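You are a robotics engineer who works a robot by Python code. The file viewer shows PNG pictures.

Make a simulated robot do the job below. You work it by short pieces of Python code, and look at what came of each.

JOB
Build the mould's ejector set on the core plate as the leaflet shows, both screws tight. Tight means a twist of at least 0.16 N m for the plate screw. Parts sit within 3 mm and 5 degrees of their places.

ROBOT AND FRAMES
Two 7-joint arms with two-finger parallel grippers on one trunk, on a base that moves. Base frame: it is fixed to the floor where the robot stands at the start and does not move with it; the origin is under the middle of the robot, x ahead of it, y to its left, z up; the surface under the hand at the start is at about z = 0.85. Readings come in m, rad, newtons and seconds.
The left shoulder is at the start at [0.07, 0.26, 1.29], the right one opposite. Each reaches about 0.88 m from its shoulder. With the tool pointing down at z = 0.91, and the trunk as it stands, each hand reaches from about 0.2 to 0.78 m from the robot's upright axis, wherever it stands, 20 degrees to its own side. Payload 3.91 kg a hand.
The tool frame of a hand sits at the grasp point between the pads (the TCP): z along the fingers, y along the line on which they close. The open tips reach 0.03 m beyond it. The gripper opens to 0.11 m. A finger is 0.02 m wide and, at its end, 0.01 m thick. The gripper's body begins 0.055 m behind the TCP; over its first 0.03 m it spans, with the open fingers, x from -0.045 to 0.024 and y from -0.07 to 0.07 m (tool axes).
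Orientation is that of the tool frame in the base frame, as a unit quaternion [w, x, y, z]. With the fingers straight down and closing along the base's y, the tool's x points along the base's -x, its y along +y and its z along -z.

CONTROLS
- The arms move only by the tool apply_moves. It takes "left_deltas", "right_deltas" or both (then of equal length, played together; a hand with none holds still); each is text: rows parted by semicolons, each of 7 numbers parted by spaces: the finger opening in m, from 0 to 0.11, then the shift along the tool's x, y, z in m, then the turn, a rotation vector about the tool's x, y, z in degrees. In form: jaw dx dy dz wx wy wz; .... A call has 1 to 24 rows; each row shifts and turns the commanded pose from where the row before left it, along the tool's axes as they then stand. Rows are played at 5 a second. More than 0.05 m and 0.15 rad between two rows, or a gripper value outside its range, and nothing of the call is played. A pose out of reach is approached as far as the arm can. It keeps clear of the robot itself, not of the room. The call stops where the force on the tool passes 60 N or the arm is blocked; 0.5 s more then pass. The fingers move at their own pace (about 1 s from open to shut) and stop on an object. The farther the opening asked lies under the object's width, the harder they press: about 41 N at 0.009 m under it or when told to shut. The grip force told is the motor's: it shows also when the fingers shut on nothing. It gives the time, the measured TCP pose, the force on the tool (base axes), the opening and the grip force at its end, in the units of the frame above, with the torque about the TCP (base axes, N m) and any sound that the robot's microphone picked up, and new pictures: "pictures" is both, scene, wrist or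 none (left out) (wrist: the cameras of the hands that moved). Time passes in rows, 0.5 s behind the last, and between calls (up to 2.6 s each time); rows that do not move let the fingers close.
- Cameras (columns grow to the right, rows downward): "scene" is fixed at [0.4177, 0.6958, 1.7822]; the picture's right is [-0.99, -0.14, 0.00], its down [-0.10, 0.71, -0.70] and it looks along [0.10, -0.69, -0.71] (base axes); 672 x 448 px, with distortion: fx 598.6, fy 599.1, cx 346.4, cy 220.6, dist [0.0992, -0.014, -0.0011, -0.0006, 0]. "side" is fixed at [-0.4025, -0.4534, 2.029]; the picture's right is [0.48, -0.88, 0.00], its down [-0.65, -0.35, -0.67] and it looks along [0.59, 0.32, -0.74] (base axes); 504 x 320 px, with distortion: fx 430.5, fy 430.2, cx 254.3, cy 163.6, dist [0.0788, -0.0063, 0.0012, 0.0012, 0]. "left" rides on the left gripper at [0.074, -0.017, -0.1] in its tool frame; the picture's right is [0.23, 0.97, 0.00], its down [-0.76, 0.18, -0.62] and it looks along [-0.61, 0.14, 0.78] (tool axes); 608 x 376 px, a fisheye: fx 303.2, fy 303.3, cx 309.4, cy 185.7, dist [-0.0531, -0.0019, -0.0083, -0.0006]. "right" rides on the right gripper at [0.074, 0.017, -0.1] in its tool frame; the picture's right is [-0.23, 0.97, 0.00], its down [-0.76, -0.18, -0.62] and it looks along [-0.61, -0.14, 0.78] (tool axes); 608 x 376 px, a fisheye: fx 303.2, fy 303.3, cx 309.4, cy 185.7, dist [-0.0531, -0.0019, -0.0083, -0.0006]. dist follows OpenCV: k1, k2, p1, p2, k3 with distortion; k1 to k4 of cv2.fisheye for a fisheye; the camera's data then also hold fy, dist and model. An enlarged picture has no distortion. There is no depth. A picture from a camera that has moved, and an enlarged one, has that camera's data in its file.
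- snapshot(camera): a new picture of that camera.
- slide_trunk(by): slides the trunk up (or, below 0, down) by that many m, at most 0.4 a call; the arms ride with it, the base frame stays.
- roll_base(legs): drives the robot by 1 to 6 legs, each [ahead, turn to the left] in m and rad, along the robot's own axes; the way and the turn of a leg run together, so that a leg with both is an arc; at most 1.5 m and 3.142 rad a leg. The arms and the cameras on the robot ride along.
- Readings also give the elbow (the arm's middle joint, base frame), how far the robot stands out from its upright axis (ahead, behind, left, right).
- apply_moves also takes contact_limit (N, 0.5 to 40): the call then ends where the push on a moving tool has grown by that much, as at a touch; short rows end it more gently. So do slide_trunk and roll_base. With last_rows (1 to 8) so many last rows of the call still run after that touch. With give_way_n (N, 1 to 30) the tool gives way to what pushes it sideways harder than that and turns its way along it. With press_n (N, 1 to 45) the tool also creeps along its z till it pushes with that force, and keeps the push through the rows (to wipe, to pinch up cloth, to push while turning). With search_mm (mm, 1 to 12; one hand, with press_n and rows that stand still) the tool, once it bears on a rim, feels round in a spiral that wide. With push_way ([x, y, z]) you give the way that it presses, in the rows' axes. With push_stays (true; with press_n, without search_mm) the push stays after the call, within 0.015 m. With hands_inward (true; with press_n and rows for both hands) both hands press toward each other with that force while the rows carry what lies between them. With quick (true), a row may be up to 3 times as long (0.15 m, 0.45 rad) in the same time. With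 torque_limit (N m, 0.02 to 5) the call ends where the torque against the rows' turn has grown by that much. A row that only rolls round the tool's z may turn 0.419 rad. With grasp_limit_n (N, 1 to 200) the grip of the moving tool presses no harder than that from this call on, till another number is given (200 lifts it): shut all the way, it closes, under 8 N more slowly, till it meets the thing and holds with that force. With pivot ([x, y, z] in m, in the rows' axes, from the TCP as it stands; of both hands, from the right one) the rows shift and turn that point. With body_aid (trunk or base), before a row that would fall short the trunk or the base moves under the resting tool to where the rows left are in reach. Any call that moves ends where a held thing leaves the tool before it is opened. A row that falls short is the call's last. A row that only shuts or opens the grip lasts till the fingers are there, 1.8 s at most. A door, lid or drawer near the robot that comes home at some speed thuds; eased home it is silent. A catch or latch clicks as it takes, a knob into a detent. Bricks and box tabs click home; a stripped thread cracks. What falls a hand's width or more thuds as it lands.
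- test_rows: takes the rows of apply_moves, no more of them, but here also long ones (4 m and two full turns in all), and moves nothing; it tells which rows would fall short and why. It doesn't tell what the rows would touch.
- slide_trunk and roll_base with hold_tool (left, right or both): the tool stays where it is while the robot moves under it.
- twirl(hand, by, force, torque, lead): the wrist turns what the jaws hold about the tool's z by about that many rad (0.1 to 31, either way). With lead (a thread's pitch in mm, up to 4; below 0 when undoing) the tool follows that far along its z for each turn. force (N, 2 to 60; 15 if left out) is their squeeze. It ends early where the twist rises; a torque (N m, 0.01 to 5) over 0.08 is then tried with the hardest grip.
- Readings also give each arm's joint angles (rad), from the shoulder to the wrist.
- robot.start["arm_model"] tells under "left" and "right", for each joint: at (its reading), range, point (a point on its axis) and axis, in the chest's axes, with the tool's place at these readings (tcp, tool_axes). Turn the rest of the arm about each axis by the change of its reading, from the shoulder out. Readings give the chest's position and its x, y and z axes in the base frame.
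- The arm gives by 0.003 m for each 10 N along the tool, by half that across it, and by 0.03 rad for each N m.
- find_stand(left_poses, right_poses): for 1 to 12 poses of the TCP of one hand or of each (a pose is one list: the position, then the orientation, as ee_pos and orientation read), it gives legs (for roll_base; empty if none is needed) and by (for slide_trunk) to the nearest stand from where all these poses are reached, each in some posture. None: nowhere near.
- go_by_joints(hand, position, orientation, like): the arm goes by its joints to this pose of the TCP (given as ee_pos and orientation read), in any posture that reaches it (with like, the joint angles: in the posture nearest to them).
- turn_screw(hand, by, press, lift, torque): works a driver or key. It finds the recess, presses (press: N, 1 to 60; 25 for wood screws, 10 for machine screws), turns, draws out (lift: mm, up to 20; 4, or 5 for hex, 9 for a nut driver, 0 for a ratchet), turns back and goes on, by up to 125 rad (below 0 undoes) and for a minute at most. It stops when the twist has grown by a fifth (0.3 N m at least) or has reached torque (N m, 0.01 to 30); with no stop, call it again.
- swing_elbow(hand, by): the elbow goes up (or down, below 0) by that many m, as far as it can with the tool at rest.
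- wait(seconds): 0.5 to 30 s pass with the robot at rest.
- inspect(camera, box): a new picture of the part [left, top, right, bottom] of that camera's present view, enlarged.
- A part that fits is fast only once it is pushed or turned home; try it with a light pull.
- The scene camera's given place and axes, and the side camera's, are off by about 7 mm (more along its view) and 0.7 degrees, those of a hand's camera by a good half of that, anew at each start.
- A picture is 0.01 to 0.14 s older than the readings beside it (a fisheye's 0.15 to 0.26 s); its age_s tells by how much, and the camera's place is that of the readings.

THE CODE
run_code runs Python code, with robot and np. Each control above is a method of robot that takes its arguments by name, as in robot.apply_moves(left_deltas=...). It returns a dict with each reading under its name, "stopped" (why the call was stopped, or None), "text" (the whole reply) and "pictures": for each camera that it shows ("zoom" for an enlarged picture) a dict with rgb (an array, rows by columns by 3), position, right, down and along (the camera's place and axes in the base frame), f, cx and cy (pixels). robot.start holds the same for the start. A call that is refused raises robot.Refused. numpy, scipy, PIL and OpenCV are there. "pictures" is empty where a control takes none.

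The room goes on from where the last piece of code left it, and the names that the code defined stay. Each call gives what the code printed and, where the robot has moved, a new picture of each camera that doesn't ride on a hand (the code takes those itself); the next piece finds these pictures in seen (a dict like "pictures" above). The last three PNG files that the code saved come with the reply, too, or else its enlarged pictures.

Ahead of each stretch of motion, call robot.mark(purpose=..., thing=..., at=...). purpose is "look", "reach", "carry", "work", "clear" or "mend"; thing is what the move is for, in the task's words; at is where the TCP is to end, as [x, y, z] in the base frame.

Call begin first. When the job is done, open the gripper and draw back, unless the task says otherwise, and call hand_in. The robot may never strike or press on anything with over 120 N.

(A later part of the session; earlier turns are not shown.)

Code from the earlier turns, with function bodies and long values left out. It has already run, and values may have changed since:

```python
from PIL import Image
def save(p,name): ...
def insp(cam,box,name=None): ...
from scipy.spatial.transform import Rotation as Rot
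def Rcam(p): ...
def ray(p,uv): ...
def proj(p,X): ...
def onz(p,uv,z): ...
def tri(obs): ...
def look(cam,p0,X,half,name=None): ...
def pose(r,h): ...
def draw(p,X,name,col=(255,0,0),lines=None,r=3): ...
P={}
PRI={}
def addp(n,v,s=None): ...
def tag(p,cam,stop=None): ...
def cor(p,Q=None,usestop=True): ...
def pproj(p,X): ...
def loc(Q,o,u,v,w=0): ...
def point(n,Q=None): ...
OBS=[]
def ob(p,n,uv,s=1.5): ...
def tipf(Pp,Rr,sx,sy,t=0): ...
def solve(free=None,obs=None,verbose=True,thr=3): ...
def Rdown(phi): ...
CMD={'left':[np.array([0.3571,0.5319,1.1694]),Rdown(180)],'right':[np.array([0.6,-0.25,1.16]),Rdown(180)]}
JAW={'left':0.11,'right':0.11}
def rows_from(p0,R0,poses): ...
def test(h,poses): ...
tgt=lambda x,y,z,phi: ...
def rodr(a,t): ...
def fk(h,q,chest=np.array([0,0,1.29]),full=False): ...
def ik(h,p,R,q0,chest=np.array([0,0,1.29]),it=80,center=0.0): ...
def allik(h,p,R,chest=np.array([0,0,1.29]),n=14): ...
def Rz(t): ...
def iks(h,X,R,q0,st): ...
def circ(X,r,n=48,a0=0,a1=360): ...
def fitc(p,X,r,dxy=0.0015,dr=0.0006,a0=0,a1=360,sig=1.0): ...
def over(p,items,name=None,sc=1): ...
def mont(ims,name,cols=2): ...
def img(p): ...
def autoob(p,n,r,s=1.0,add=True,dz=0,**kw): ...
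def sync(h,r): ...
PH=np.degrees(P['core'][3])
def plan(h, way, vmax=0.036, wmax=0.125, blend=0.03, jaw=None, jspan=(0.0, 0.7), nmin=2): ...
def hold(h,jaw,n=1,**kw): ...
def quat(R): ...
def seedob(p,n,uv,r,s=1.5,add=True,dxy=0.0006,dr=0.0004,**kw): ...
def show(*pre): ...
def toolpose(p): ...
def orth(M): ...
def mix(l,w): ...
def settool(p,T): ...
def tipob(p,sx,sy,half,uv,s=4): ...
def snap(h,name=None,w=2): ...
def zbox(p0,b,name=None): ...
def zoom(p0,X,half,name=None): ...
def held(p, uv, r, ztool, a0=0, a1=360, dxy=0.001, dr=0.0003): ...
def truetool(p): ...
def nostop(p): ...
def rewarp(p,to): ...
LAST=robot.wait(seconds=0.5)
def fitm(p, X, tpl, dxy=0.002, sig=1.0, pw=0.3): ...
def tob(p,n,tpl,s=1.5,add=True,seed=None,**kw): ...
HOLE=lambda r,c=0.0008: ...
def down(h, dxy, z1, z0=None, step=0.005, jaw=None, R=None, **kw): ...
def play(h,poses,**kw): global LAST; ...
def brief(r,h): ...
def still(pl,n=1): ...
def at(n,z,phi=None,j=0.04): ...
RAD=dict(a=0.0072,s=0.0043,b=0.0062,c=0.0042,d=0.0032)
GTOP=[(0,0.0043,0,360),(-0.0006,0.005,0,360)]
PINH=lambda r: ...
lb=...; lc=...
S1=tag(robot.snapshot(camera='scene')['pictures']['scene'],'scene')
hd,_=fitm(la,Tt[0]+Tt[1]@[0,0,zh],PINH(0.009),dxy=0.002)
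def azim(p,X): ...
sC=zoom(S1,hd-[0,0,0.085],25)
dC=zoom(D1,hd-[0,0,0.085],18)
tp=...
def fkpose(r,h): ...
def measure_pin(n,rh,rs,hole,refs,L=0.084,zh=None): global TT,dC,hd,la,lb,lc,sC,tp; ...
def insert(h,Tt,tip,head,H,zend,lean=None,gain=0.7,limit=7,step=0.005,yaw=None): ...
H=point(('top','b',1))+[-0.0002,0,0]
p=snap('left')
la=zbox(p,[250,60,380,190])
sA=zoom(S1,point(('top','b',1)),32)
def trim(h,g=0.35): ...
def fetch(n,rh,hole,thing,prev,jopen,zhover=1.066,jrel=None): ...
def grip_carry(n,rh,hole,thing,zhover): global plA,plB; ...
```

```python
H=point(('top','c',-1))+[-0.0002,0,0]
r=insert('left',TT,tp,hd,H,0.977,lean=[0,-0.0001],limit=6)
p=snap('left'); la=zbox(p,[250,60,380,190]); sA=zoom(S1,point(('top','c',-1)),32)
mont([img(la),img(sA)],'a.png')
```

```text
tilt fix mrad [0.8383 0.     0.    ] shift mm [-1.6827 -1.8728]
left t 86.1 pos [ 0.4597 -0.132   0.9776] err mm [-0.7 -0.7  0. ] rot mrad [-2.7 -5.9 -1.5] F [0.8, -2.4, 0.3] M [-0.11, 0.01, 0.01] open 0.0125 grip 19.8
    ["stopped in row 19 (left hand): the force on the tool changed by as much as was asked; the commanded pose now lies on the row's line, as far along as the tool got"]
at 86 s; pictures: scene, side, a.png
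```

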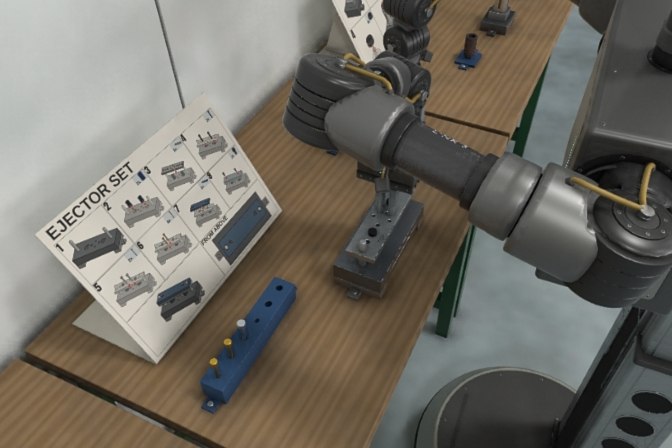

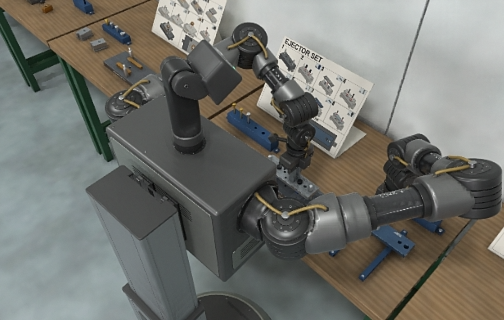

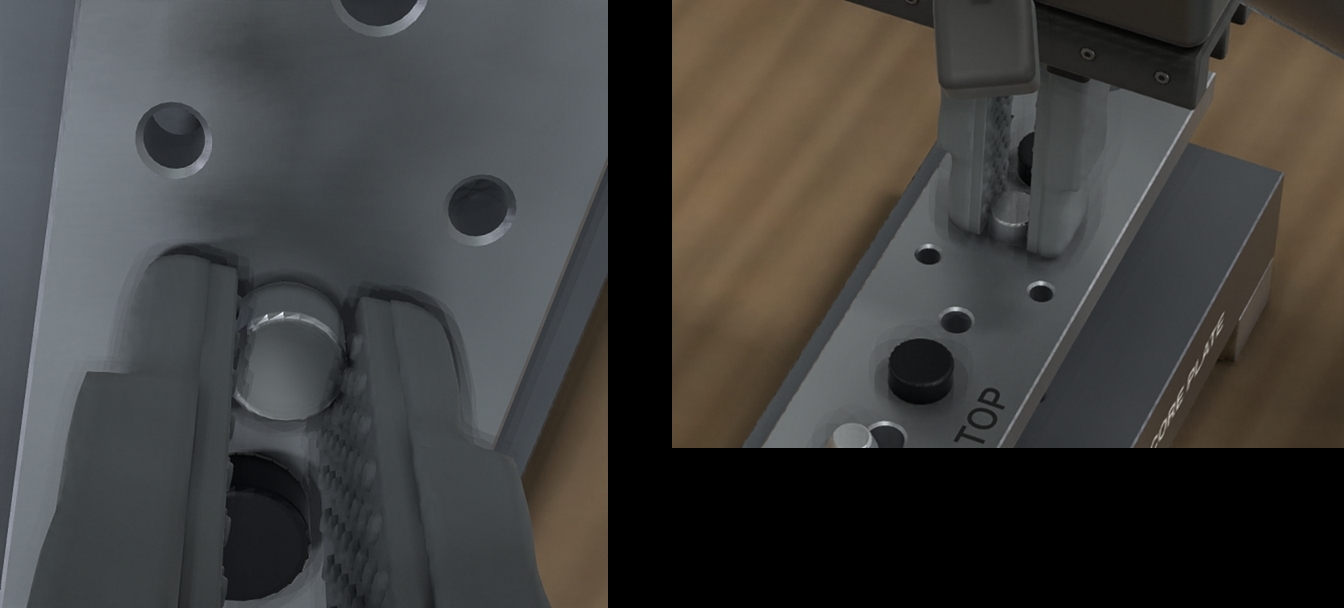

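```python
def trim(h,g=0.35,gw=0.2):
    m=mix([pose(LAST,h),fkpose(LAST,h)],[1,1]); e=m[0]-CMD[h][0]; w=Rot.from_matrix(m[1]@CMD[h][1].T).as_rotvec()
    CMD[h]=[CMD[h][0]+g*e,Rot.from_rotvec(gw*w).as_matrix()@CMD[h][1]]
if fetch('sil2',0.007,('c',1),'silver ejector pin','silver ejector pin',0.024,zhover=1.067,jrel=0.022):
    measure_pin('sil2',0.007,0.004,('c',1),[('top','s',1),('core','g',1)])
```

```text
left t 86.9 pos [ 0.4592 -0.1306  0.9774] err mm [-1.2  0.7 -0.2] rot mrad [-2.7 -5.9 -1.5] F [0.1, 0.1, 0.0] M [-0.01, 0.0, 0.02] open 0.0219 grip 0.0
left t 90.4 pos [0.68   0.1565 0.9649] err mm [ 2.1 -1.4  1.4] rot mrad [0.  0.  0.1] F [0.2, 0.8, 0.2] M [-0.03, -0.03, 0.0] open 0.0235 grip 0.1
sil2 d(mm) [ 0.08 -0.49] sc 1.03
head in tool before grip [-0.1835 -1.0183 25.0856]
left t 91.4 pos [0.6804 0.1562 0.9646] err mm [ 1.8 -1.4  0.5] rot mrad [-1.   1.9  0. ] F [0.0, 0.4, -0.7] M [-0.02, 0.0, -0.01] open 0.0129 grip 18.7
left t 95.2 pos [ 0.4725 -0.0903  1.0678] err mm [-0.8  1.1  0.8] rot mrad [-1.2  1.6  0.1] F [0.2, -0.6, -0.9] M [0.0, -0.03, -0.03] open 0.0129 grip 18.8
('top', 's', 1) d(mm) [-0.53 -0.21] sc 0.81
('core', 'g', 1) d(mm) [ 0.35 -0.44] sc 0.82
  resid left l35 ('top', 's', 1) [292.9067 317.9102] [6.5329 1.2537]
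cost 6.34886123685225 n 2
('top', 'c', 1) d(mm) [-0.33  0.01] sc 1.08
  resid left l35 ('core', 'g', 1) [309.582  159.8208] [-6.7307 -1.3548]
cost 6.903297406100252 n 3
true-cmd [-0.2107  0.5246  0.0708] [-0.024  -0.4217  0.8532]
head [ 0.4727 -0.0903  1.0425] in tool [ 0.1083 -0.1751 24.9548]
0.082 tip-head [array([-1.61,  1.7 ]), array([-1.84, -2.25]), array([-3.67, -0.21])]
0.084 tip-head [array([-1.65,  1.03]), array([0.49, 3.08]), array([-3.39, -0.35])]
0.086 tip-head [array([0.52, 3.03]), array([0.64, 1.21]), array([-1.71,  0.35])]
hole-tip [ 2.1999 -2.1098] hole-head [ 0.5499 -1.0778] core hole - top hole [-0.6178 -0.056 ]
at 95 s; pictures: scene, side, g.png, a.png
```

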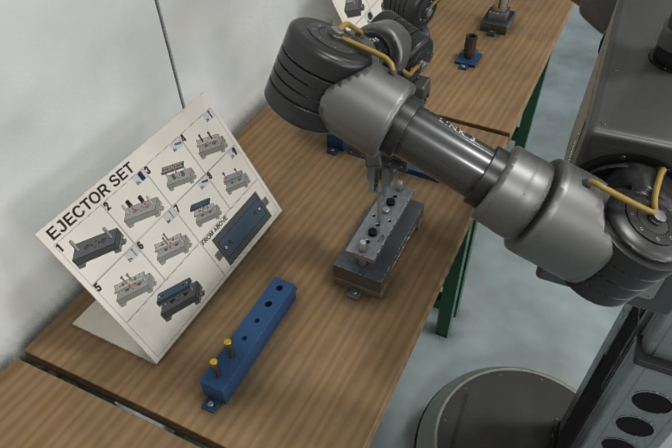

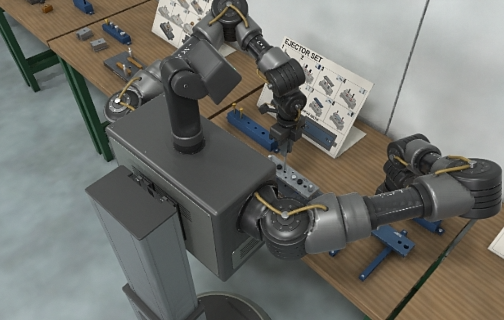

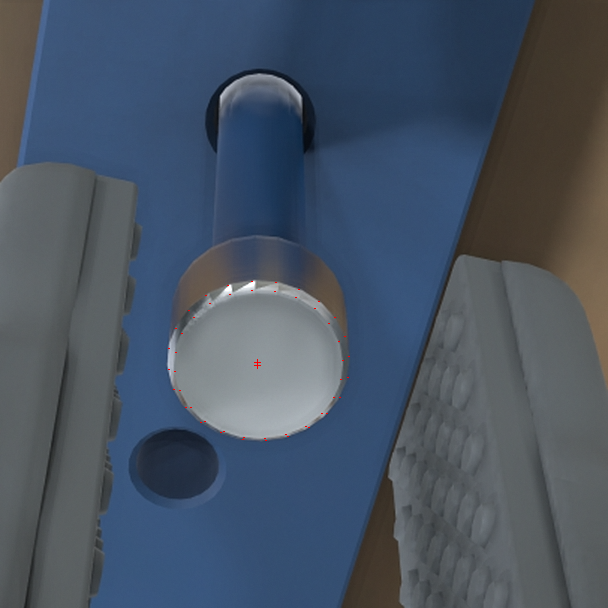

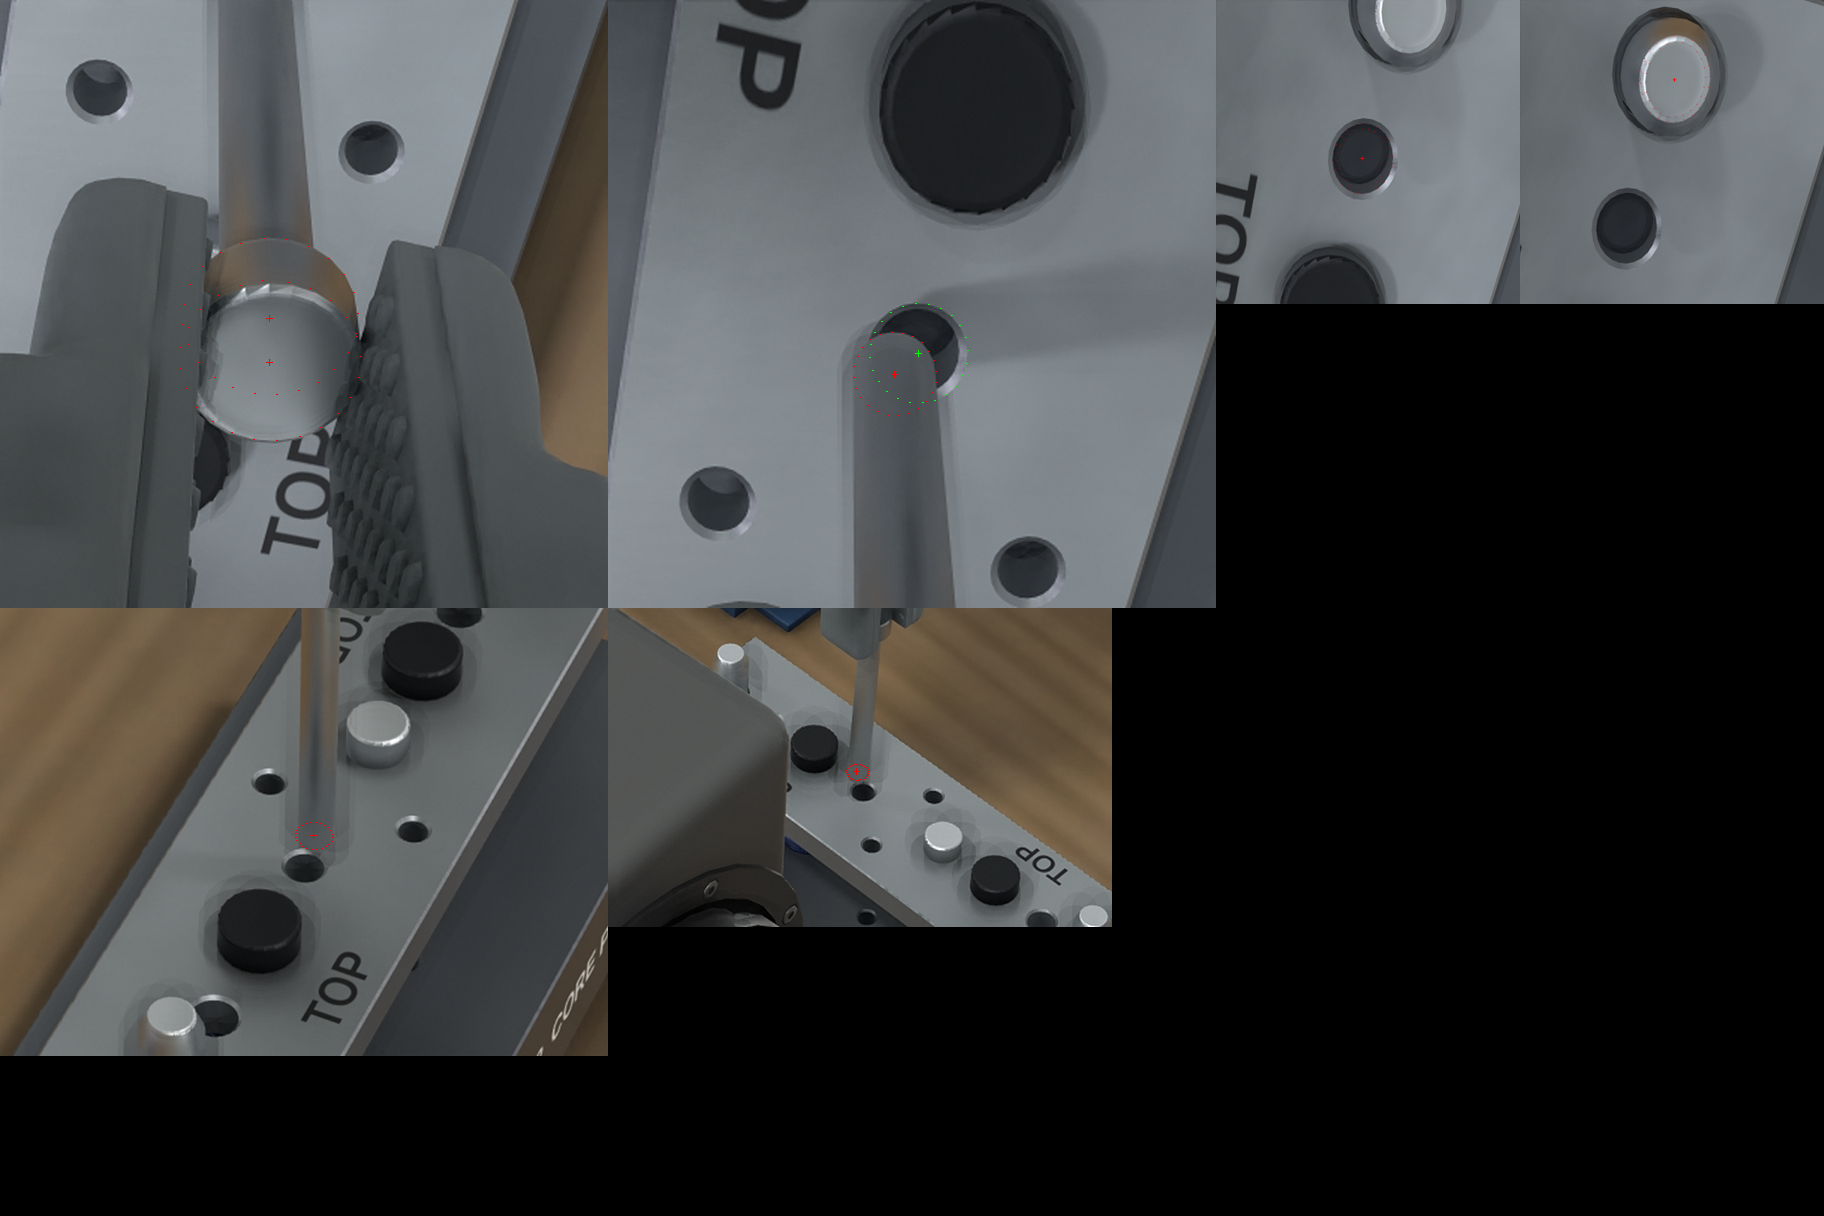

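```python
OBS[:]=[o for o in OBS if not(isinstance(o[1],tuple) and o[1][0]=='top')]
P['top'][:2]=P['core'][:2]; P['top'][3]=P['core'][3]; PRI['top']=(P['top'].copy(),np.array([0.0001,0.0001,0.0003,0.001]))
measure_pin('sil2',0.007,0.004,('c',1),[('top','s',1),('core','g',1),('top','d',1),('top','d',-1)])
```

```text
('top', 's', 1) d(mm) [ 0.17 -0.17] sc 0.81
('core', 'g', 1) d(mm) [ 0.35 -0.44] sc 0.8
('top', 'd', 1) d(mm) [ 0.28 -0.45] sc 1.01
('top', 'd', -1) d(mm) [ 0.35 -0.38] sc 1.09
cost 1.7547625477804507 n 4
('top', 'c', 1) d(mm) [0.  0.1] sc 1.1
cost 1.8442241461078472 n 5
true-cmd [-0.6121  0.5454  0.1216] [0.0215 0.1903 0.11  ]
head [ 0.4723 -0.0903  1.0426] in tool [ 0.1082 -0.1752 24.9549]
0.082 tip-head [array([-1.65,  1.7 ]), array([-1.4 , -2.19]), array([-3.67, -0.45])]
0.084 tip-head [array([-1.7 ,  1.05]), array([0.88, 3.06]), array([-3.  , -0.35])]
0.086 tip-head [array([-1.77,  0.4 ]), array([1.03, 1.17]), array([-1.36,  0.3 ])]
hole-tip [ 2.0438 -2.2058] hole-head [ 0.3488 -1.1558] core hole - top hole [0. 0.]
at 95 s; pictures: a.png
```

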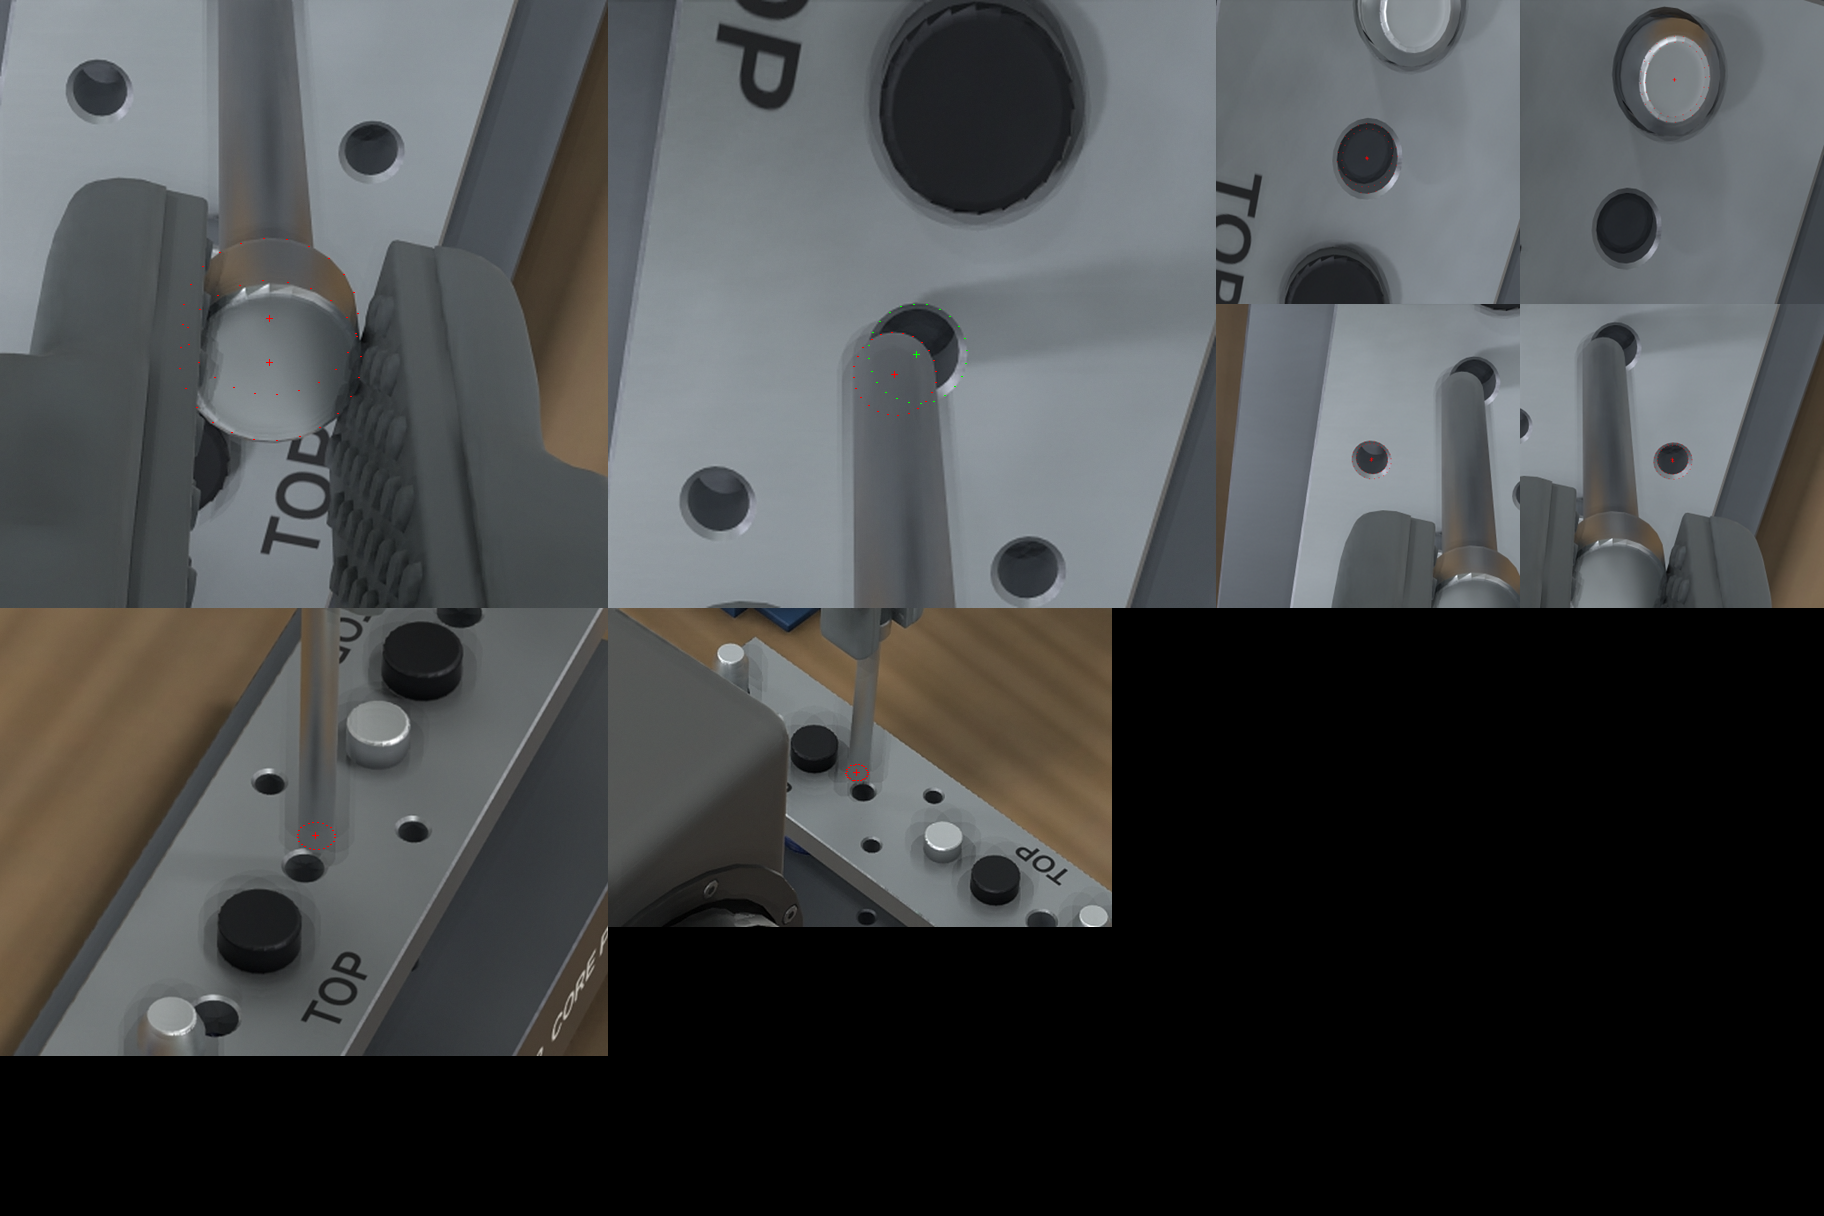

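```python
H=point(('top','c',1))
r=insert('left',TT,tp,hd,H,0.977,lean=[-0.0017,0.0008],gain=0.9,limit=6)
p=snap('left'); la=zbox(p,[250,60,380,190]); sA=zoom(S1,point(('top','c',1)),32)
mont([img(la),img(sA)],'a.png')
```

```text
tilt fix mrad [ -8.6228 -18.3234   0.    ] shift mm [-0.1886 -1.0523]
left t 99.8 pos [ 0.4726 -0.0906  0.9799] err mm [0.1 1.2 0. ] rot mrad [ 2.8 -1.  -1.5] F [0.3, 1.1, -0.4] M [0.02, -0.01, -0.02] open 0.0129 grip 18.9
    ["stopped in row 19 (left hand): the force on the tool changed by as much as was asked; the commanded pose now lies on the row's line, as far along as the tool got"]
at 100 s; pictures: scene, side, a.png
```

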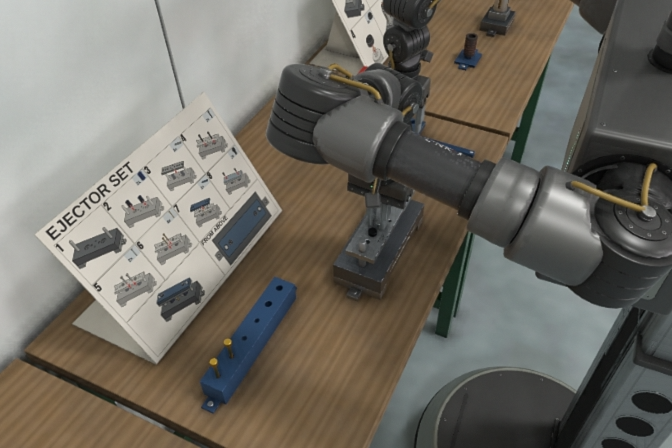

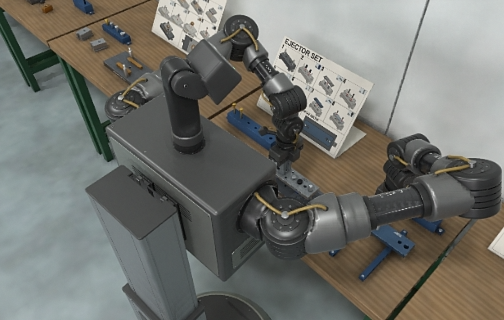

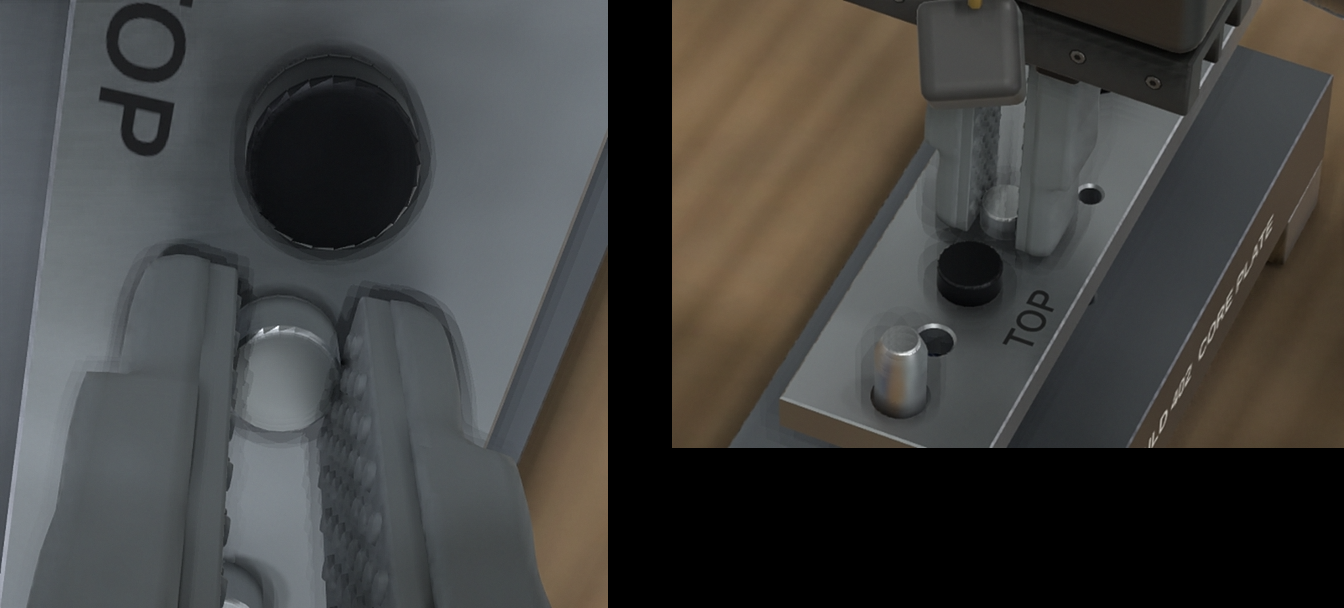

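```python
def fetch(n,rh,hole,thing,prev,jopen,zhover=1.066,jrel=None):
    c0=CMD['left'][0].copy(); X=point(n)
    robot.mark(purpose='clear',thing=prev,at=[float(c0[0]),float(c0[1]),1.015])
    hold('left',jrel or jopen,1); trim('left')
    robot.mark(purpose='reach',thing=thing,at=[float(X[0]),float(X[1]),0.9635])
    r=play('left',still(plan('left',[(np.r_[c0[:2],1.025],None,0.03),(np.r_[X[:2],1.025],Rdown(PH),0.035),(np.r_[X[:2],0.9665],Rdown(PH))],jaw=jopen,jspan=(0.3,0.7)),1))
    if r['stopped']: return False
    trim('left'); p=snap('left'); la=zbox(p,[270,85,360,175]); it=tob(la,n,PINH(rh),s=2.5,dxy=0.003,add=False)
    Tt=truetool(p); off=Tt[1].T@(it[0][0]-Tt[0]); print('head in tool before grip',off*1000)
    over(la,it,'g.png')
    if np.abs(off[:2]).max()>0.003: return False
    tgt=CMD['left'][0]+Tt[1]@(off-[0,0,0.0238])
    return grip_carry(n,rh,hole,thing,zhover,tgt)
def grip_carry(n,rh,hole,thing,zhover,tgt):
    global plA,plB
    R=CMD['left'][1]
    r=play('left',[(tgt,R,JAW['left']),(tgt,R,JAW['left']),(tgt,R,0.0),(tgt,R,0.0),(tgt,R,0.0)],grasp_limit_n=20)
    if abs(r['left_opening']-(2*rh-0.001))>0.0015 or r['left_finger_force']<12: return False
    plA=snap('left'); c0=CMD['left'][0].copy(); hb=point(('top',)+hole)
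    robot.mark(purpose='carry',thing=thing,at=[float(hb[0]),float(hb[1]),0.979])
    r=play('left',still(plan('left',[(np.r_[c0[:2],1.1],None,0.045),(np.r_[hb[:2],1.1],None,0.025),(np.r_[hb[:2],zhover],Rdown(PH))],vmax=0.034),2))
    trim('left'); plB=snap('left'); return not r['stopped']
if fetch('brs1',0.006,('d',1),'brass ejector pin','silver ejector pin',0.022,zhover=1.07,jrel=0.022):
    measure_pin('brs1',0.006,0.003,('d',1),[('top','s',1),('top','d',-1)])
```

```text
left t 100.5 pos [ 0.4732 -0.0931  0.9795] err mm [ 0.7 -1.3 -0.4] rot mrad [ 2.8 -1.  -1.5] F [-1.3, -0.4, 0.5] M [0.03, -0.01, 0.0] open 0.022 grip 0.0
left t 104.0 pos [0.6906 0.1953 0.9682] err mm [ 0.4 -0.8  1.7] rot mrad [ 6.8 -2.5 -4.3] F [0.0, -0.9, -0.3] M [0.02, 0.02, 0.0] open 0.022 grip 0.1
brs1 d(mm) [-0.77  1.38] sc 0.97
head in tool before grip [ 1.3689 -1.4211 27.9594]
left t 105.9 pos [0.6904 0.1971 0.964 ] err mm [ 1.  -0.5  1.2] rot mrad [ 5.5 -1.9 -3.5] F [0.0, 0.3, -0.6] M [-0.05, 0.01, -0.01] open 0.0109 grip 18.5
left t 110.3 pos [ 0.4511 -0.1062  1.0703] err mm [ 0.6 -0.7  0.3] rot mrad [-0.4 -2.8  0.1] F [-0.3, 0.0, 0.2] M [-0.01, -0.02, 0.04] open 0.0109 grip 18.6
('top', 's', 1) d(mm) [-0.66  1.02] sc 0.77
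('top', 'd', -1) d(mm) [-0.35  1.15] sc 1.02
cost 2.5109764550365146 n 2
('top', 'd', 1) d(mm) [0.17 0.04] sc 1.03
cost 2.739020796798858 n 3
true-cmd [ 0.4881 -1.1709  0.011 ] [-1.1382 -1.554  -0.3148]
head [ 0.4509 -0.1078  1.0461] in tool [-1.1192  0.0981 23.9694]
0.082 tip-head [array([0.42, 0.7 ]), array([0.47, 2.8 ]), array([-0.91,  0.13])]
0.084 tip-head [array([0.38, 0.03]), array([0.53, 0.84]), array([0.68, 0.78])]
0.086 tip-head [array([ 0.34, -0.65]), array([ 0.64, -1.09]), array([2.27, 1.41])]
hole-tip [-0.856   2.3575] hole-head [-0.478   2.3845] core hole - top hole [0. 0.]
at 110 s; pictures: scene, side, g.png, a.png
```

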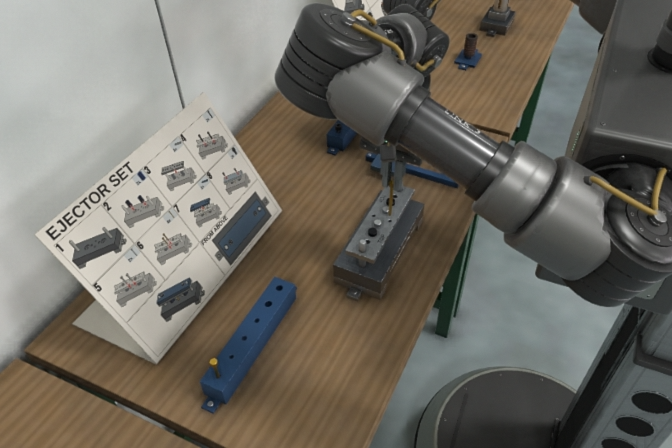

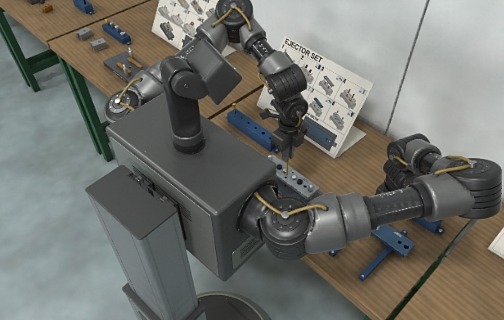

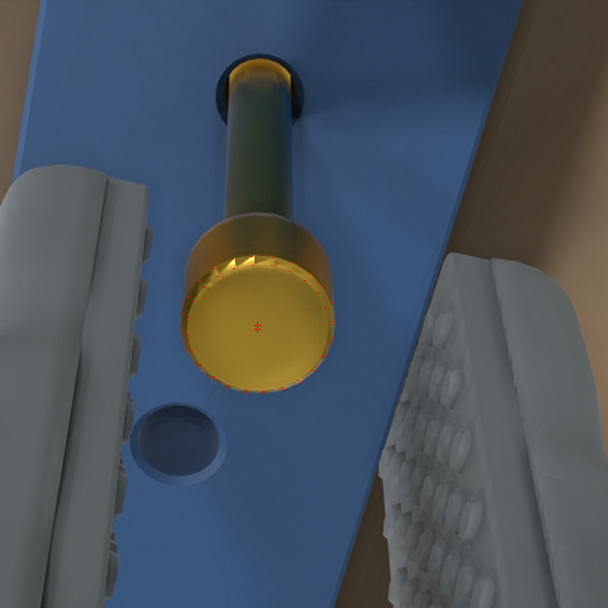

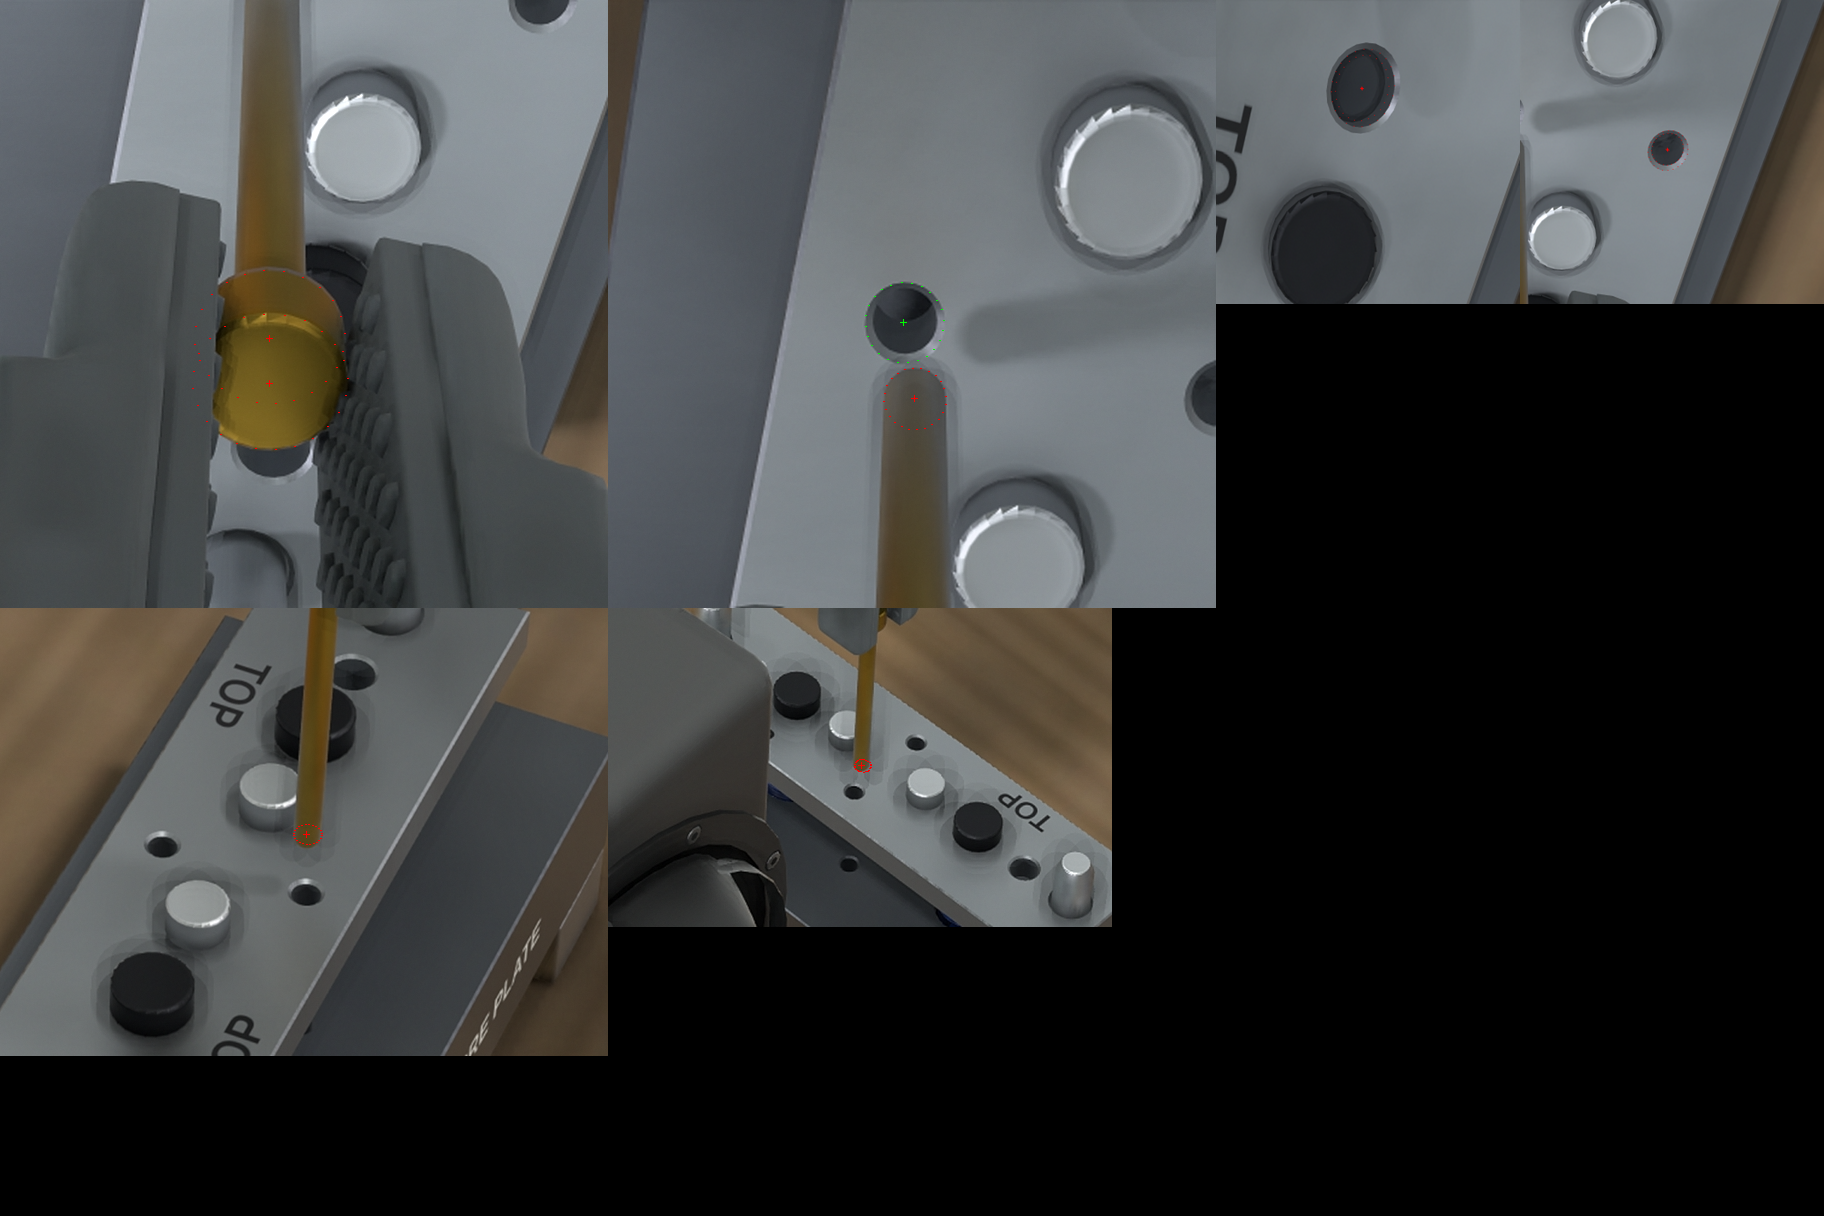

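```python
H=point(('top','d',1))
r=insert('left',TT,tp+[0,0.0002,0],hd,H,0.9765,lean=[0.0004,0.0003],gain=0.8,limit=6)
p=snap('left'); la=zbox(p,[250,60,380,190]); sA=zoom(S1,point(('top','c',1)),32)
mont([img(la),img(sA)],'a.png')
```

```text
tilt fix mrad [-2.8743  3.8323  0.    ] shift mm [-0.2489  1.998 ]
left t 114.6 pos [ 0.4513 -0.1042  0.9776] err mm [0.6 0.1 1.1] rot mrad [0.1 0.3 0.4] F [1.1, -0.5, 4.8] M [-0.01, -0.11, -0.04] open 0.0109 grip 19.2
at 115 s; pictures: scene, side, a.png
```

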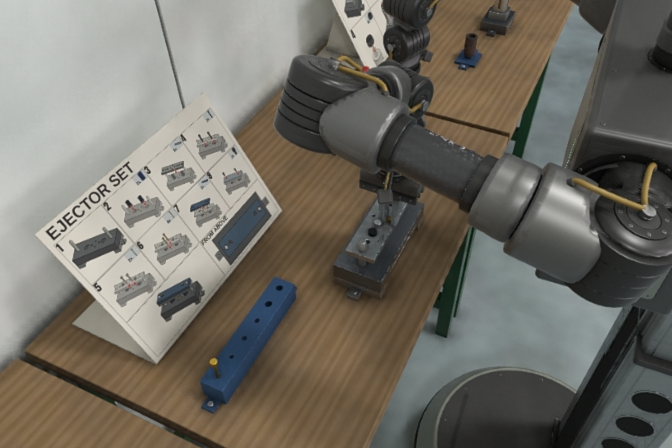

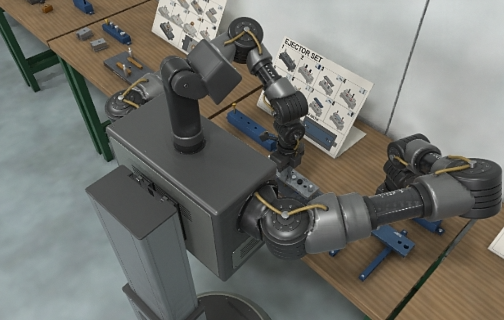

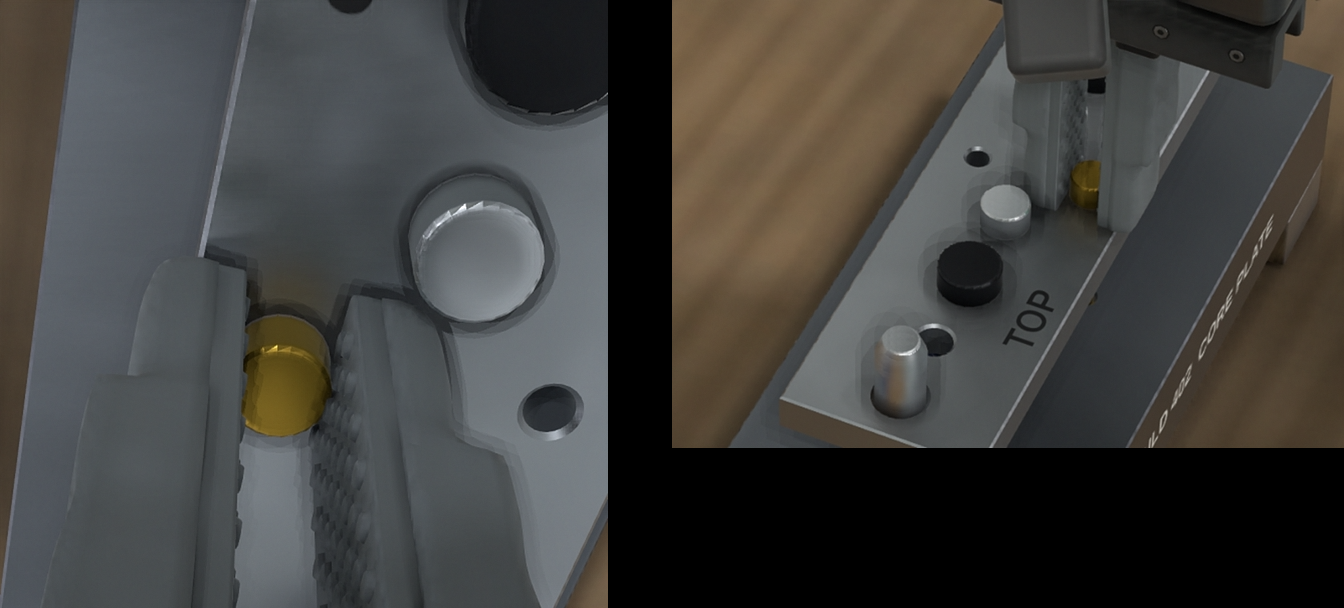

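```python
def fetch(n,rh,hole,thing,prev,jopen,zhover=1.066,jrel=None,up=0.0):
    c0=CMD['left'][0].copy(); X=point(n)
    robot.mark(purpose='clear',thing=prev,at=[float(c0[0]),float(c0[1]),1.015])
    play('left',[(c0+[0,0,up],CMD['left'][1],jrel),(c0+[0,0,up],CMD['left'][1],jrel)]); trim('left')
    robot.mark(purpose='reach',thing=thing,at=[float(X[0]),float(X[1]),0.9635])
    r=play('left',still(plan('left',[(np.r_[c0[:2],1.025],None,0.03),(np.r_[X[:2],1.025],Rdown(PH),0.035),(np.r_[X[:2],0.9665],Rdown(PH))],jaw=jopen,jspan=(0.3,0.7)),1))
    if r['stopped']: return False
    trim('left'); p=snap('left'); la=zbox(p,[270,85,360,175]); it=tob(la,n,PINH(rh),s=2.5,dxy=0.003,add=False)
    Tt=truetool(p); off=Tt[1].T@(it[0][0]-Tt[0]); print('head in tool before grip',off*1000)
    over(la,it,'g.png')
    if np.abs(off[:2]).max()>0.003: return False
    tgt=CMD['left'][0]+Tt[1]@(off-[0.0005,0,0.024])
    return grip_carry(n,rh,hole,thing,zhover,tgt)
if fetch('brs2',0.006,('d',-1),'brass ejector pin','brass ejector pin',0.022,zhover=1.067,jrel=0.018,up=0.0015):
    measure_pin('brs2',0.006,0.003,('d',-1),[('top','s',1)])
```

```text
left t 115.4 pos [ 0.4508 -0.1037  0.9776] err mm [ 0.1  0.6 -0.4] rot mrad [-2.  -3.6  0.4] F [1.2, -1.3, 4.4] M [0.0, -0.07, -0.01] open 0.0181 grip 0.0
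left t 119.0 pos [0.702  0.2324 0.964 ] err mm [-0.6 -2.  -2.5] rot mrad [ 0.   0.  -1.6] F [-0.8, 0.4, -1.0] M [-0.03, 0.03, 0.02] open 0.0218 grip 0.1
brs2 d(mm) [-1.09 -0.34] sc 0.96
head in tool before grip [ 0.087  -1.0458 26.0636]
left t 120.8 pos [0.702  0.2342 0.9634] err mm [ 0.7  0.3 -0.4] rot mrad [-0.2  0.   0.5] F [-0.6, 0.9, 0.7] M [0.0, 0.01, -0.01] open 0.0109 grip 18.8
left t 125.2 pos [ 0.4828 -0.1154  1.0652] err mm [-0.1  0.3 -1.8] rot mrad [-0.4 -2.8  0.1] F [0.5, -0.4, -0.3] M [0.0, -0.01, 0.0] open 0.0109 grip 19.2
('top', 's', 1) d(mm) [-0.34 -0.63] sc 0.75
cost 0.7373384691994591 n 1
('top', 'd', -1) d(mm) [ 0.03 -0.24] sc 1.11
cost 1.082411507430777 n 2
true-cmd [ 0.2591  0.6112 -1.0635] [ 0.911  -1.2677 -0.2799]
head [ 0.4833 -0.1154  1.041 ] in tool [-0.5825  0.1871 24.4807]
0.082 tip-head [array([0.51, 1.44]), array([0.13, 2.8 ]), array([-1.04,  0.43])]
0.084 tip-head [array([0.48, 0.78]), array([0.28, 0.84]), array([0.6 , 1.04])]
0.086 tip-head [array([0.45, 0.12]), array([ 0.42, -1.09]), array([2.27, 1.66])]
hole-tip [-0.8445 -0.9936] hole-head [-0.3675 -0.2166] core hole - top hole [0. 0.]
at 125 s; pictures: scene, side, g.png, a.png
```

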